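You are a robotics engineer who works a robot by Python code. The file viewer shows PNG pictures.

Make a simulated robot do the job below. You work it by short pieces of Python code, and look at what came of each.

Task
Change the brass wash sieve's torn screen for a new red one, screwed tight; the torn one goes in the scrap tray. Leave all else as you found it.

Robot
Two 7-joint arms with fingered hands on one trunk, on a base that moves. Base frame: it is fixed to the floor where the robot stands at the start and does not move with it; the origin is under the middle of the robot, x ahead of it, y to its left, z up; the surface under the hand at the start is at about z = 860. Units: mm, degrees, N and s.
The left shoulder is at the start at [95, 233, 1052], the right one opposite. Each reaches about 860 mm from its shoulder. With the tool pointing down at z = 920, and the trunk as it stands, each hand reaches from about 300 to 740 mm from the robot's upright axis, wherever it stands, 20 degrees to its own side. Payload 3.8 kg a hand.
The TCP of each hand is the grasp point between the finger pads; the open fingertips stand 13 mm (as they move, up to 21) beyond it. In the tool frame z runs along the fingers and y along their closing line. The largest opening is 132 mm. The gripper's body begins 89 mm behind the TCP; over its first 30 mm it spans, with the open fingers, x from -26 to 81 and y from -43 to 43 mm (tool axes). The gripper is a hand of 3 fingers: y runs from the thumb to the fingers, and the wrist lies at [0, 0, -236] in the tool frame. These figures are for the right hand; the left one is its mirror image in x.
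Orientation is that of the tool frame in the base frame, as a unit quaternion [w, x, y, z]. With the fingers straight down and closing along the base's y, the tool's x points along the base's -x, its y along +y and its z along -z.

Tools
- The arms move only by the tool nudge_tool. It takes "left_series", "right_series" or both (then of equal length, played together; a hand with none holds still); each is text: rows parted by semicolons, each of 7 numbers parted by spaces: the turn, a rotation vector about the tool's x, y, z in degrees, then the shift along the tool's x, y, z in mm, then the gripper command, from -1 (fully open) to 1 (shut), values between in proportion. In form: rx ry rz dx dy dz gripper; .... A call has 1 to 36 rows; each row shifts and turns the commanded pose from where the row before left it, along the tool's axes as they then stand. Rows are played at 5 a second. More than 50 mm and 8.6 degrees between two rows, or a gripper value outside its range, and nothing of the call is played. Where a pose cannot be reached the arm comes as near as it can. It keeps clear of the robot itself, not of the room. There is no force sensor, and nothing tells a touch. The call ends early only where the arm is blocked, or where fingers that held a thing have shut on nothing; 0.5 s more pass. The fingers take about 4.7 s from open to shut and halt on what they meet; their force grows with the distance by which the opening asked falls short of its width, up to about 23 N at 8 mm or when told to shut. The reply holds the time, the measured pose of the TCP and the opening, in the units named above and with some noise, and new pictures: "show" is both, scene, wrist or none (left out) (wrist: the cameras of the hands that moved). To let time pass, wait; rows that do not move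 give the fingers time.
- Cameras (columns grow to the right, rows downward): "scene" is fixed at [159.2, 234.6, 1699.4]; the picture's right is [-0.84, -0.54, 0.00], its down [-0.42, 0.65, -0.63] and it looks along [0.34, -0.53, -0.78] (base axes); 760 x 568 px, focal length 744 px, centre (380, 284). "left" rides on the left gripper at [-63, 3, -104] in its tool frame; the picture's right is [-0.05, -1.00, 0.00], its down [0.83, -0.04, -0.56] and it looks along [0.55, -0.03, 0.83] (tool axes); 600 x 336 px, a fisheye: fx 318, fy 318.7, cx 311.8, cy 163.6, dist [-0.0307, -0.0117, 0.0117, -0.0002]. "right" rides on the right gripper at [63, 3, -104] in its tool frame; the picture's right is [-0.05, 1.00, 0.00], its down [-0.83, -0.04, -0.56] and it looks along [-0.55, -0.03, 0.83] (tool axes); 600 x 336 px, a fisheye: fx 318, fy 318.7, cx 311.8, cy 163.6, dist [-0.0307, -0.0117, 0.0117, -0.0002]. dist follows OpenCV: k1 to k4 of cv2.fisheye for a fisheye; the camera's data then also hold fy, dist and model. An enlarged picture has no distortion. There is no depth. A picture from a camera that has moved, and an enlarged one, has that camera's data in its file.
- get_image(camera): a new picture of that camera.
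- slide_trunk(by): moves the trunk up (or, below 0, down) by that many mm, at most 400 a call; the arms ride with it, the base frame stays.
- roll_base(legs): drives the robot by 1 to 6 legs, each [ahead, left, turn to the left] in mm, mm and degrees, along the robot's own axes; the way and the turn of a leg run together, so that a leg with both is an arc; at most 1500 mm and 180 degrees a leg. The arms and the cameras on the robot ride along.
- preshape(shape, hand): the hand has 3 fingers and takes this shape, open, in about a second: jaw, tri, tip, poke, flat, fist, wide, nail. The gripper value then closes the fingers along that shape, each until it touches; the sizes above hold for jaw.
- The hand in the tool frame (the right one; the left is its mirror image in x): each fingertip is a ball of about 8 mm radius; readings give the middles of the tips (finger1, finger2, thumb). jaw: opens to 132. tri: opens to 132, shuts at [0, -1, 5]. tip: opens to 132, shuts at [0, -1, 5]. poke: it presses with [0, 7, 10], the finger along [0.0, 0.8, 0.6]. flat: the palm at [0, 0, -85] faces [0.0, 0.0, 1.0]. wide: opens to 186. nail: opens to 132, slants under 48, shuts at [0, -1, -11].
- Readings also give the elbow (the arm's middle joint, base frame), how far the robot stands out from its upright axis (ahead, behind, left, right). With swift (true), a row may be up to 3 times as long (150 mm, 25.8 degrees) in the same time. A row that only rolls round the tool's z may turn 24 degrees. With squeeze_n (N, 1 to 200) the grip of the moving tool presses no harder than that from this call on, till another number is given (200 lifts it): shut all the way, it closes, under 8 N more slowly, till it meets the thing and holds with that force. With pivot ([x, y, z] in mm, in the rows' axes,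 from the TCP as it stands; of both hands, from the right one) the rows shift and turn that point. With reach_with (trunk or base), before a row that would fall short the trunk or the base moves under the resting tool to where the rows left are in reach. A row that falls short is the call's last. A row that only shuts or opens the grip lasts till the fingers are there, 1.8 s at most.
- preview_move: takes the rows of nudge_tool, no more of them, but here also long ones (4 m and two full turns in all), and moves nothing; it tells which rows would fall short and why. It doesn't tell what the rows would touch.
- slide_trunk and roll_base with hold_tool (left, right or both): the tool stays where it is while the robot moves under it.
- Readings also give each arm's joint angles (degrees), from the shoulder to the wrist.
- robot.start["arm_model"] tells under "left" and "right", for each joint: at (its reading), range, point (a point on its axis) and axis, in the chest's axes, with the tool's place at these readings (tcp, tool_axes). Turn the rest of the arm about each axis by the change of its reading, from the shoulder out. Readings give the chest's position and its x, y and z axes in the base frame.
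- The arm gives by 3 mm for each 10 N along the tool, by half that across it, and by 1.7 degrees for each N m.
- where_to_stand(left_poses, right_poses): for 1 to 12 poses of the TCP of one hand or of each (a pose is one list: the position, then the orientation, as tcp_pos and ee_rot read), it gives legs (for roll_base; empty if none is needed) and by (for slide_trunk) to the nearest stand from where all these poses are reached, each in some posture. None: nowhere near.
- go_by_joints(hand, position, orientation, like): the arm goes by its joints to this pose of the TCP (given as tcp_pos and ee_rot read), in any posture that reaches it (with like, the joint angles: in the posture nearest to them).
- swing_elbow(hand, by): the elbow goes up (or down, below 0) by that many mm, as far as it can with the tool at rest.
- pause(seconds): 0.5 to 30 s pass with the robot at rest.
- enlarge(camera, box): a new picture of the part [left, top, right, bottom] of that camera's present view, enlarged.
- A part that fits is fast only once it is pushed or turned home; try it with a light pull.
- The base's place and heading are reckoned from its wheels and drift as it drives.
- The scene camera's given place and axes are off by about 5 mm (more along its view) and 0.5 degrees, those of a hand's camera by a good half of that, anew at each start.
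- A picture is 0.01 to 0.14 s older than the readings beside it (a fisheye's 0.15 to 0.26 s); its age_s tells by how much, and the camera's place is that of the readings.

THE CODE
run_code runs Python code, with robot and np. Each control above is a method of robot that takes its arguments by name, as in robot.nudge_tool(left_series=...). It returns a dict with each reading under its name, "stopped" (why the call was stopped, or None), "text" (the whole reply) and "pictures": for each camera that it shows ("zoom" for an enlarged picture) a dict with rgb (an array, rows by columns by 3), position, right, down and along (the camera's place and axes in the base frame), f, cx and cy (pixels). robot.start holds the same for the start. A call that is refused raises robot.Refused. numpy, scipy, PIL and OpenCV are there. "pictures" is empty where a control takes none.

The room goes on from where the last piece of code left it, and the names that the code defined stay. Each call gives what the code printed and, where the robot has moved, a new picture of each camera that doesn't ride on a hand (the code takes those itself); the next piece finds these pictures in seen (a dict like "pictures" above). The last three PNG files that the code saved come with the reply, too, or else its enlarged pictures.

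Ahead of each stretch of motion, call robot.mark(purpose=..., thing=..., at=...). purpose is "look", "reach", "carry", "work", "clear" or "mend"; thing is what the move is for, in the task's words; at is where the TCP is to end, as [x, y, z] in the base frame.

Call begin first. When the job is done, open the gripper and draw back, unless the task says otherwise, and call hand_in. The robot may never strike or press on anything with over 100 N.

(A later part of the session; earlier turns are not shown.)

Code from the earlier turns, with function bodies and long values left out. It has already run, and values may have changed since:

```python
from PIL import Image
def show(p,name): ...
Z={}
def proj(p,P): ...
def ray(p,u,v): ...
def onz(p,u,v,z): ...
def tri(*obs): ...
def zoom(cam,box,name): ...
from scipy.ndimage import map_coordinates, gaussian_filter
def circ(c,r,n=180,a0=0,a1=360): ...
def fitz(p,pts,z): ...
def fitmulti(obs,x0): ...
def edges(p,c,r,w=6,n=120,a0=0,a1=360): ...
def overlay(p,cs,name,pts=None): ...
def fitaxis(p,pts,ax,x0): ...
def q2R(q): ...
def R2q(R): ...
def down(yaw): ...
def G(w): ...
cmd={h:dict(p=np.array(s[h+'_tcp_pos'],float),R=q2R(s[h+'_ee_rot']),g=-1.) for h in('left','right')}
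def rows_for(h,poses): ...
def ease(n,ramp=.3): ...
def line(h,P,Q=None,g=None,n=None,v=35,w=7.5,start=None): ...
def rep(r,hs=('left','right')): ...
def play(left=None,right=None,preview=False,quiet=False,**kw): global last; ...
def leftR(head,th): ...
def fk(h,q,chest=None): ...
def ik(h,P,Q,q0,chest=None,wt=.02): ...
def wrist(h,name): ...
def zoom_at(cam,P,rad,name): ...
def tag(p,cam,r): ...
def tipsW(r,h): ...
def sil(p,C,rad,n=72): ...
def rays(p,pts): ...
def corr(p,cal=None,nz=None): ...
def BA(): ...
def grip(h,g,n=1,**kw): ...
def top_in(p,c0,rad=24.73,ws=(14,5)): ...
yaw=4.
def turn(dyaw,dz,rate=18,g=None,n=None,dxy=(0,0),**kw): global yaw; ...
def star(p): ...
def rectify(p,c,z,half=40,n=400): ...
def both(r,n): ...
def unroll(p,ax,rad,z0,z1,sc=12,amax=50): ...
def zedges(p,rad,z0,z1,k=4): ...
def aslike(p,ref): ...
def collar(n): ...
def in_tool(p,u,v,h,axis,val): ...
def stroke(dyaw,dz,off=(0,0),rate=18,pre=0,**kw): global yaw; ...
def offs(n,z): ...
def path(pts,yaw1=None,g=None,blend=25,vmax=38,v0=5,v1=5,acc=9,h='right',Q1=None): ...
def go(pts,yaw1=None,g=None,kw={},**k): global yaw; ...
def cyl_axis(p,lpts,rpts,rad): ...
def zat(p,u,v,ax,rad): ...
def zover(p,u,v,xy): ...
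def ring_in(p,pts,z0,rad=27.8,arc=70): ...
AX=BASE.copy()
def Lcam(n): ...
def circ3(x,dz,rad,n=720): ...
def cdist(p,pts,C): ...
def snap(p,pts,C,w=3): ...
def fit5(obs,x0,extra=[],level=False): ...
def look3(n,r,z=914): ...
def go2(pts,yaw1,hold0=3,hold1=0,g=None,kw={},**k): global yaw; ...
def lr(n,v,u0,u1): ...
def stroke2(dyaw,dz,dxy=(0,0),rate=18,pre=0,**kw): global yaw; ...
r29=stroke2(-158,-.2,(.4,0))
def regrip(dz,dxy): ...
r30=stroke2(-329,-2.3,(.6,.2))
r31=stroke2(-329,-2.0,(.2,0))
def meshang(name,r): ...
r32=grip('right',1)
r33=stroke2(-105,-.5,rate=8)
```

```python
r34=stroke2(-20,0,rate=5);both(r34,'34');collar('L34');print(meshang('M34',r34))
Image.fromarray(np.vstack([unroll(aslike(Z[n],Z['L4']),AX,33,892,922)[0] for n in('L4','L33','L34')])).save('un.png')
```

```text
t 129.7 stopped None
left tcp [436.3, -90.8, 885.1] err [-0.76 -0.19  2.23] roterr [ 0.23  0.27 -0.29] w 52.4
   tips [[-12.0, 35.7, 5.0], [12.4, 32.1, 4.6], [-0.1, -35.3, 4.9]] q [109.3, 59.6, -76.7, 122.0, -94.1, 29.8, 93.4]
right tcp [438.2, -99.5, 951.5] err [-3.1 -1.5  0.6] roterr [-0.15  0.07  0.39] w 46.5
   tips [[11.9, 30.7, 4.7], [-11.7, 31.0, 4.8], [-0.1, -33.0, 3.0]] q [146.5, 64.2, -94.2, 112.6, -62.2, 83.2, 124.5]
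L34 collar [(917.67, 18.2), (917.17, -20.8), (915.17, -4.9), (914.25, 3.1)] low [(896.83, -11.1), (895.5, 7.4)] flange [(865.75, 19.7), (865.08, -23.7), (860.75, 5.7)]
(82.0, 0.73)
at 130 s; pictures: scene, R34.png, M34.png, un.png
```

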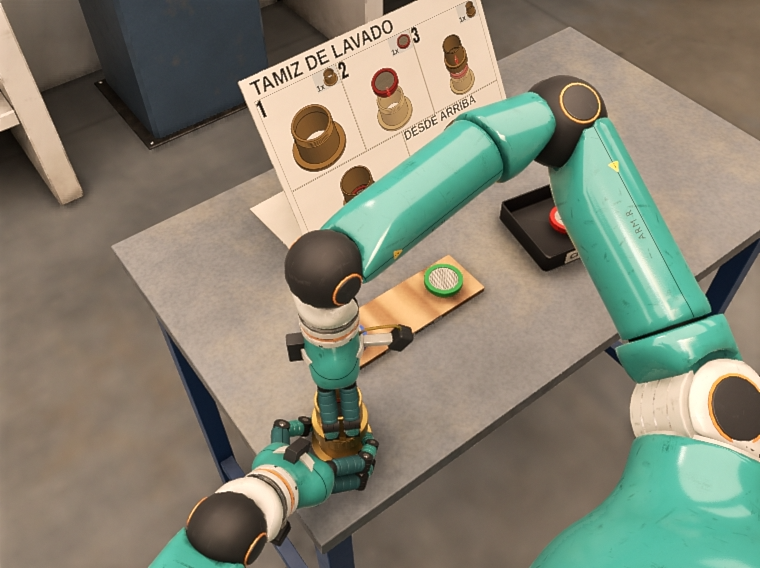

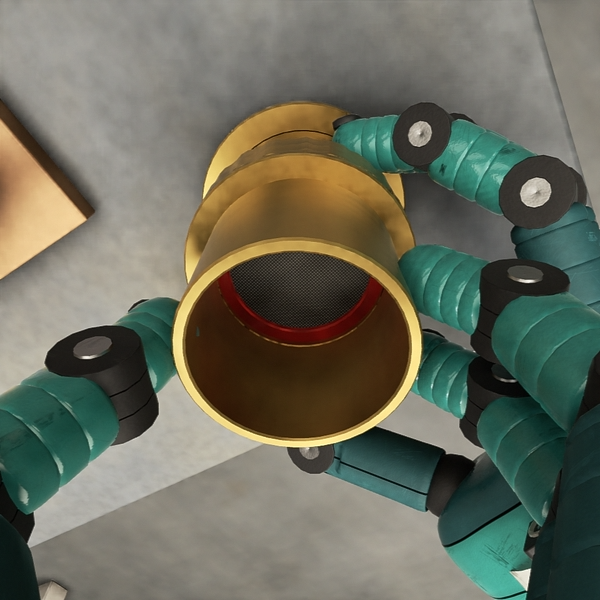

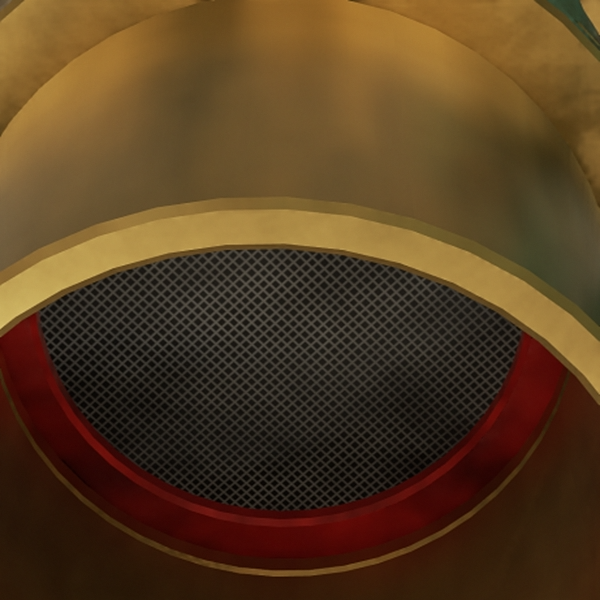

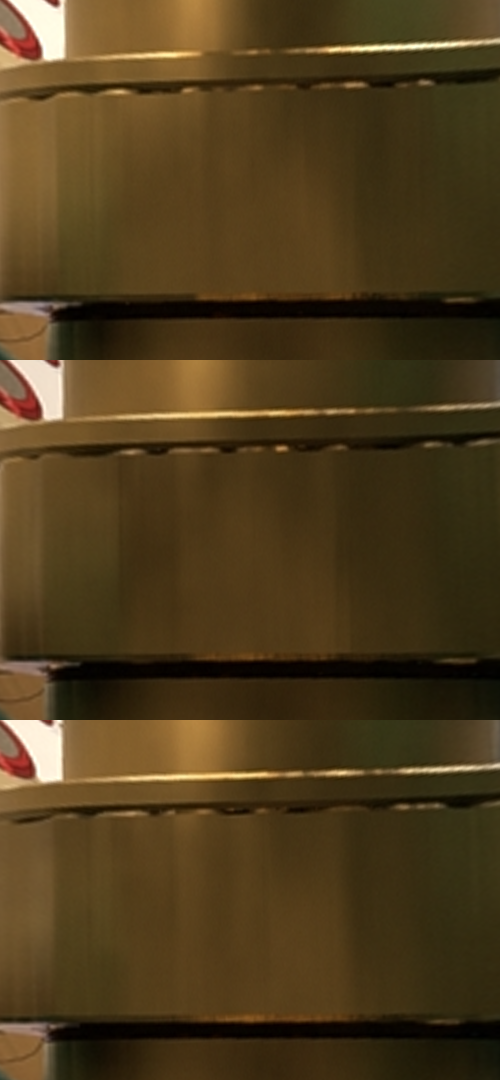

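```python
r35=stroke2(-12,0,rate=4);both(r35,'35');collar('L35');print(meshang('M35',r35))
Image.fromarray(np.vstack([unroll(aslike(Z[n],Z['L4']),AX,33,892,922)[0] for n in('L33','L34','L35')])).save('un.png')
show(Z['L35'],'L35.png')
```

```text
t 130.8 stopped None
left tcp [435.9, -91.2, 883.5] err [-1.16 -0.59  0.63] roterr [ 0.49  0.1  -0.47] w 52.4
   tips [[-12.0, 35.7, 5.0], [12.4, 32.1, 4.6], [-0.1, -35.3, 4.9]] q [109.3, 59.6, -76.7, 121.9, -93.6, 29.9, 92.7]
right tcp [438.3, -99.5, 951.9] err [-3.  -1.5  1. ] roterr [0.11 0.03 0.96] w 45.8
   tips [[11.9, 30.7, 4.7], [-12.6, 29.7, 5.5], [0.4, -31.7, 4.4]] q [147.4, 64.4, -95.4, 112.7, -61.8, 82.4, 135.5]
L35 collar [(917.58, 15.9), (917.08, -17.8), (915.17, -4.3), (914.58, 3.1)] low [(896.83, -9.3), (895.42, 6.5)] flange [(865.75, 18.6), (865.08, -22.0), (860.75, 5.3)]
(81.0, 0.73)
at 131 s; pictures: scene, M35.png, un.png, L35.png
```

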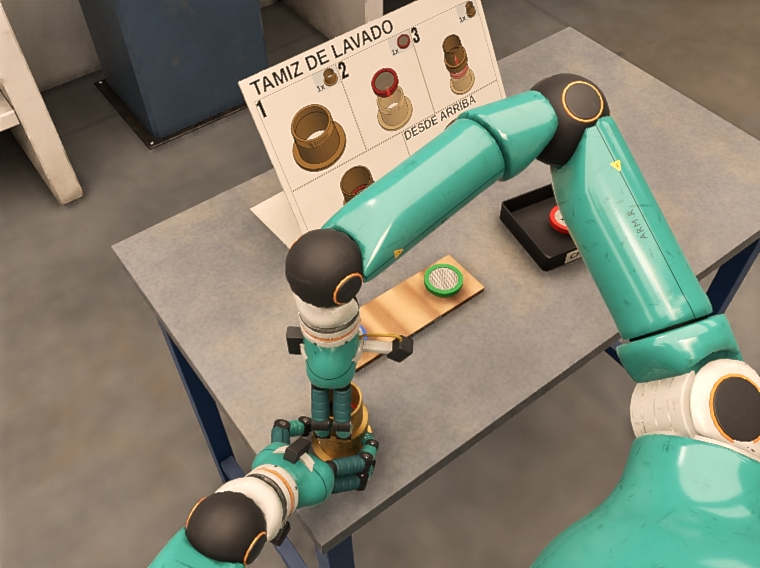

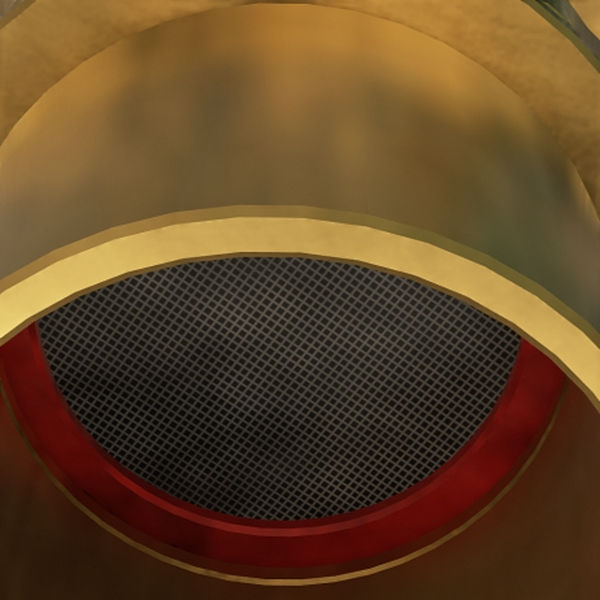

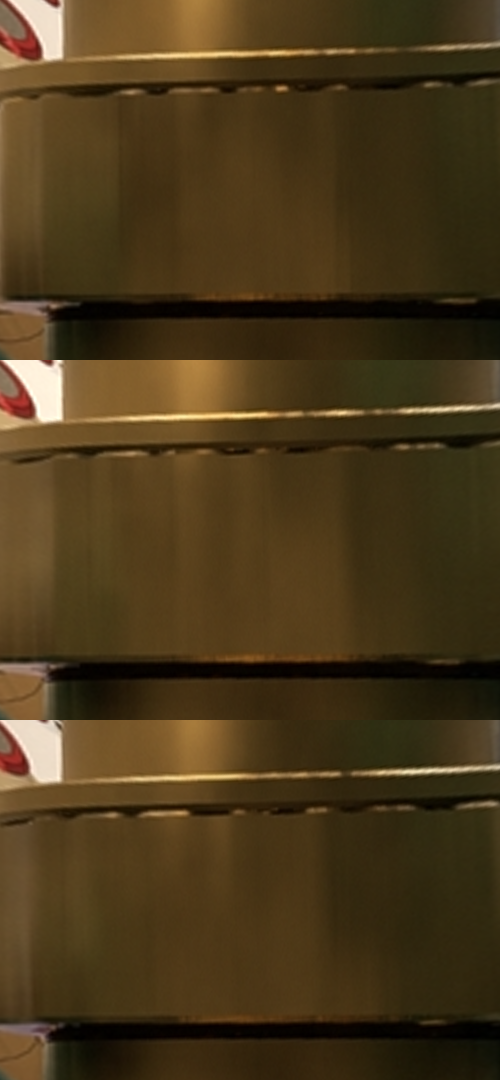

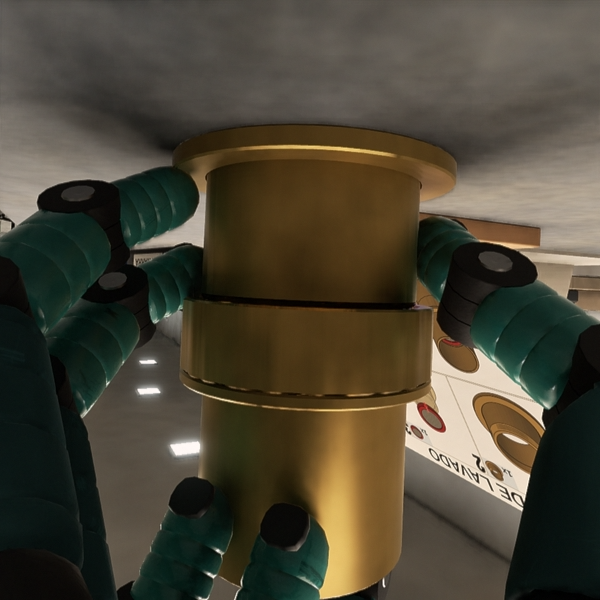

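```python
def knurl(name,r):
    z=tag(zoom('left',[255,195,365,260],name),'left',r);return z
knurl('K35',r35)
r36=stroke2(-16,0,rate=4);both(r36,'36');collar('L36');print(meshang('M36',r36));knurl('K36',r36)
Image.fromarray(np.vstack([unroll(aslike(Z[n],Z['L4']),AX,33,905,922)[0] for n in('L34','L35','L36')])).save('un.png')
Image.fromarray(np.hstack([Z['M35']['rgb'],Z['M36']['rgb']])).save('mm.png')
Image.fromarray(np.vstack([Z['K35']['rgb'][200:400],Z['K36']['rgb'][200:400]])).save('kk.png')
```

```text
t 132.1 stopped None
left tcp [434.8, -89.3, 883.2] err [-2.26  1.31  0.33] roterr [ 0.42  0.08 -1.01] w 52.4
   tips [[-12.0, 35.7, 5.0], [12.4, 32.1, 4.6], [-0.1, -35.3, 4.9]] q [109.4, 59.6, -76.7, 121.8, -92.5, 30.0, 91.6]
right tcp [437.5, -99.8, 952.8] err [-3.8 -1.8  1.9] roterr [-0.22 -0.14  1.55] w 46.0
   tips [[11.9, 30.7, 4.7], [-11.4, 30.6, 4.7], [-0.2, -33.0, 3.2]] q [150.2, 64.2, -98.5, 112.9, -60.7, 81.0, 150.4]
L36 collar [(917.42, 8.6), (917.0, -10.1), (915.0, -5.0), (913.92, 2.7)] low [(896.75, -10.3), (895.42, 7.0)] flange [(865.83, 19.2), (865.08, -23.3), (860.83, 5.7)]
(79.7, 0.73)
at 132 s; pictures: scene, un.png, mm.png, kk.png
```

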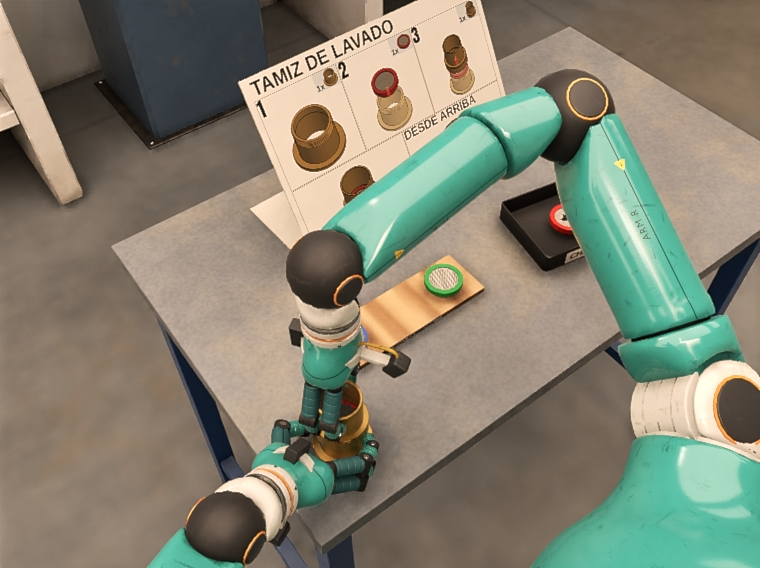

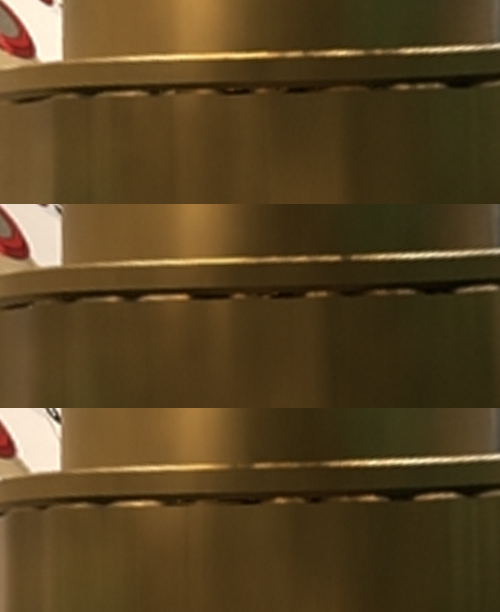

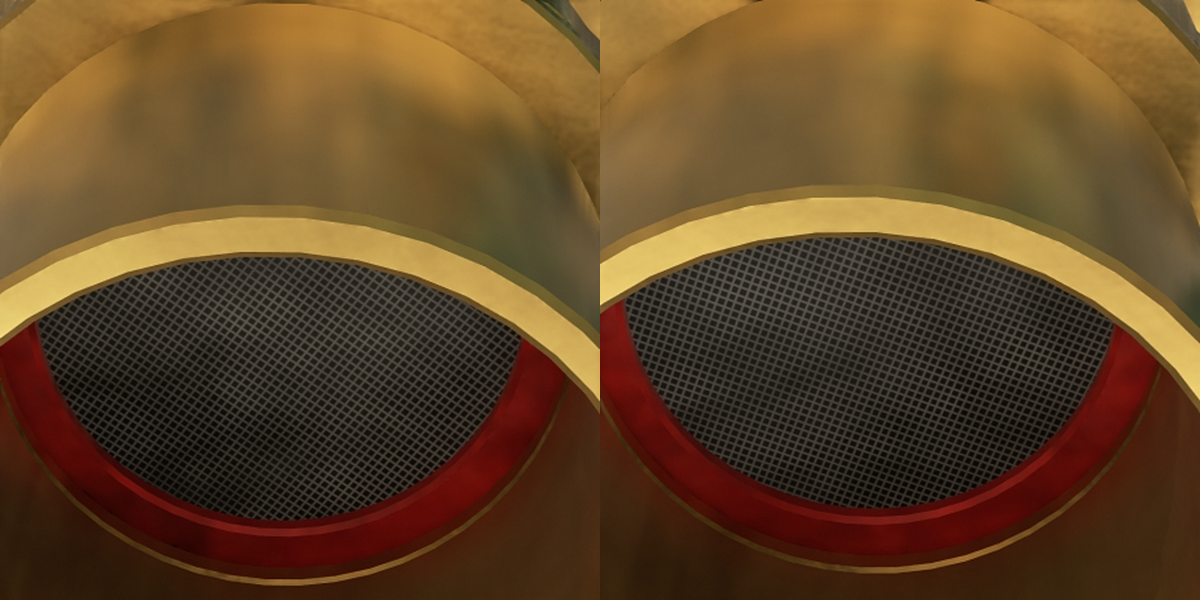

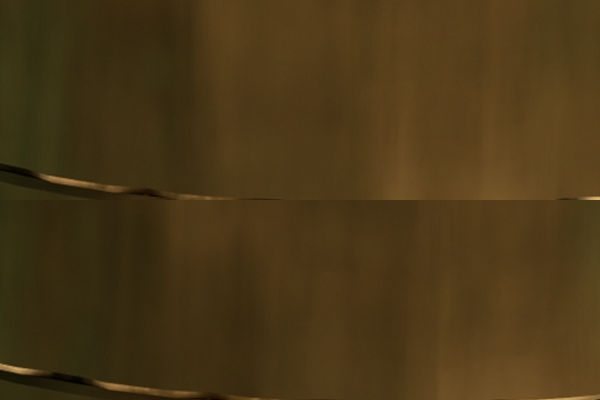

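```python
robot.mark(purpose='clear',thing="wash sieve",at=[420,-210,1030])
grip('right',G(63),quiet=True)
pR,QR=cmd['right']['p'],cmd['right']['R'];pLf,QL=cmd['left']['p'],cmd['left']['R']
Rr=path([[pR[0],pR[1]-1,1015],[420,-210,1035]],None,G(63),blend=20,v0=6,v1=8)
Rr=[(a,b,G(63) if a[2]<995 else G(100)) for a,b,c in Rr]
n=len(Rr);print(n)
r=play(left=[(pLf,QL,G(96))]*n,right=Rr)
if r['left_gripper_width']>88:
    robot.mark(purpose='clear',thing="wash sieve's base",at=[430,0,960])
    r37=play(left=line('left',pLf-QL.apply([0,0,110])+[0,0,15],v=25))
    zoom('scene',[290,365,400,475],'F1');zoom('scene',[480,150,660,285],'F2');tag(zoom_at('left',[*AX,910],70,'F3'),'left',r37)
```

```text
9
t 136.2 stopped None
left tcp [436.6, -90.2, 883.5] err [-0.46  0.41  0.63] roterr [ 0.21 -0.13  0.01] w 95.6
   tips [[-12.2, 56.1, 5.0], [12.4, 55.6, 5.9], [0.1, -56.2, 4.5]] q [109.1, 59.7, -76.8, 122.4, -95.9, 29.7, 95.0]
right tcp [417.5, -211.5, 1035.8] err [-2.5 -1.5  0.8] roterr [-0.08 -0.35  0.05] w 100.2
   tips [[12.2, 57.5, 5.8], [-12.0, 58.2, 4.6], [-0.5, -58.9, 4.0]] q [153.8, 83.1, -91.5, 113.5, -56.3, 98.2, 140.9]
t 138.0 stopped None
left tcp [428.6, -2.1, 961.0] err [-0.6  -1.26  0.04] roterr [ 0.21 -0.13  0.01] w 95.5
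   tips [[-12.2, 56.1, 5.0], [12.4, 55.6, 5.9], [0.1, -56.2, 4.5]] q [108.4, 78.5, -64.8, 128.4, -67.9, 37.3, 75.0]
right tcp [417.8, -211.2, 1035.6] err [-2.2 -1.2  0.6] roterr [-0.09 -0.24  0.05] w 100.2
   tips [[12.2, 57.5, 5.8], [-12.0, 58.2, 4.6], [-0.5, -58.9, 4.0]] q [153.8, 83.0, -91.5, 113.5, -56.4, 98.2, 141.0]
at 138 s; pictures: scene, F1.png, F2.png, F3.png
```

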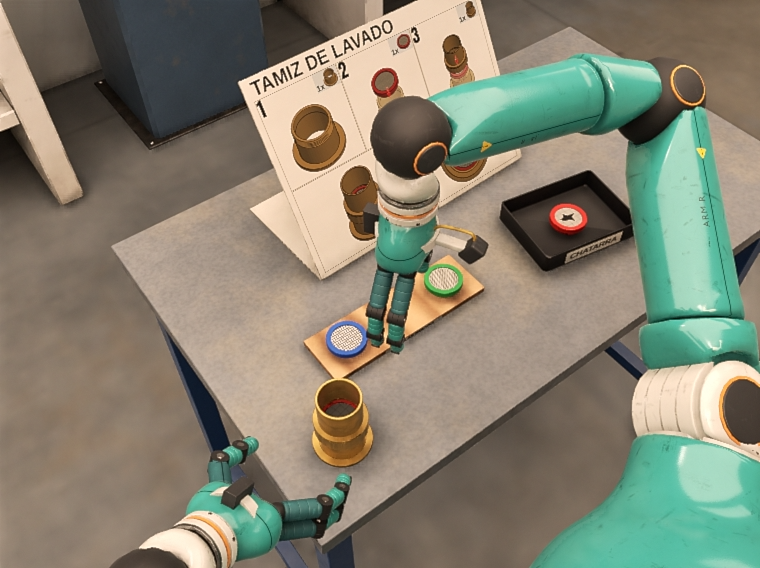

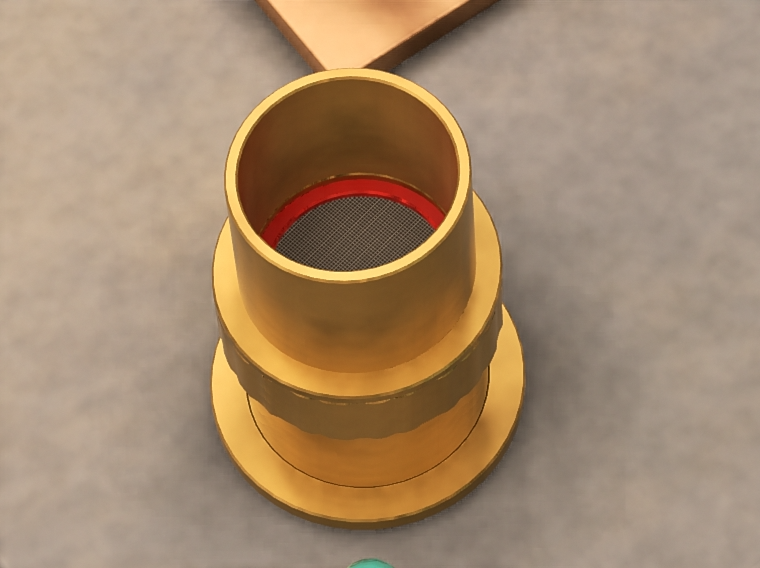

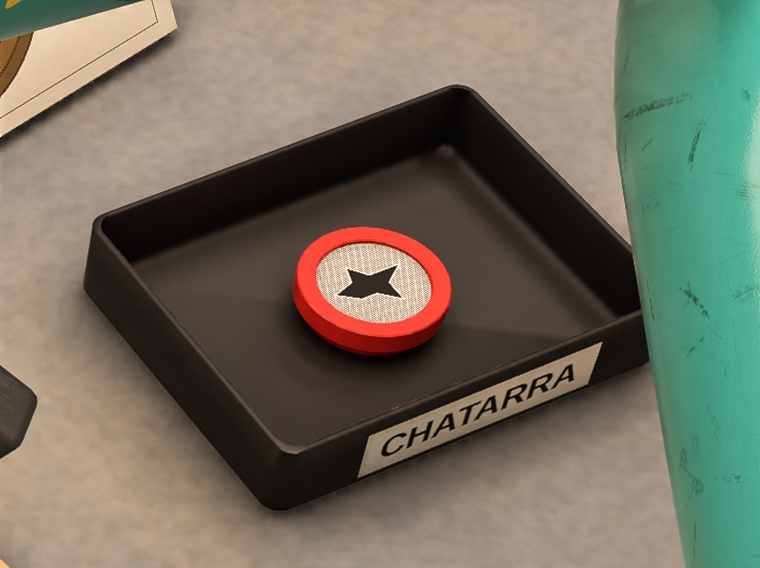

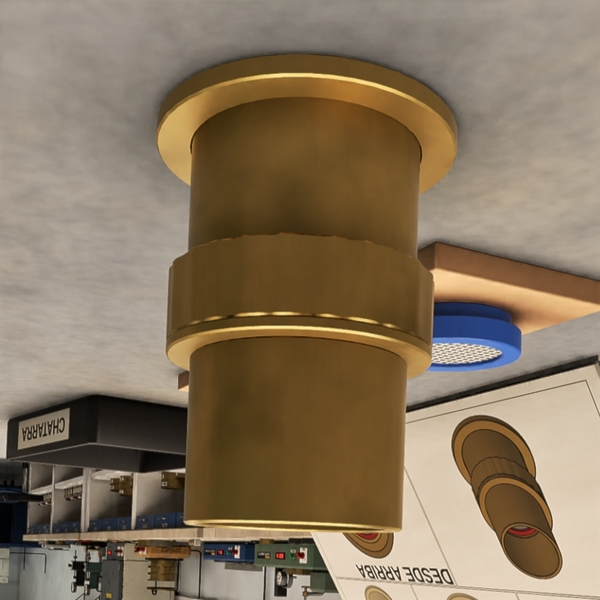

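Request:
hand_in()

```text
Handed in.
```

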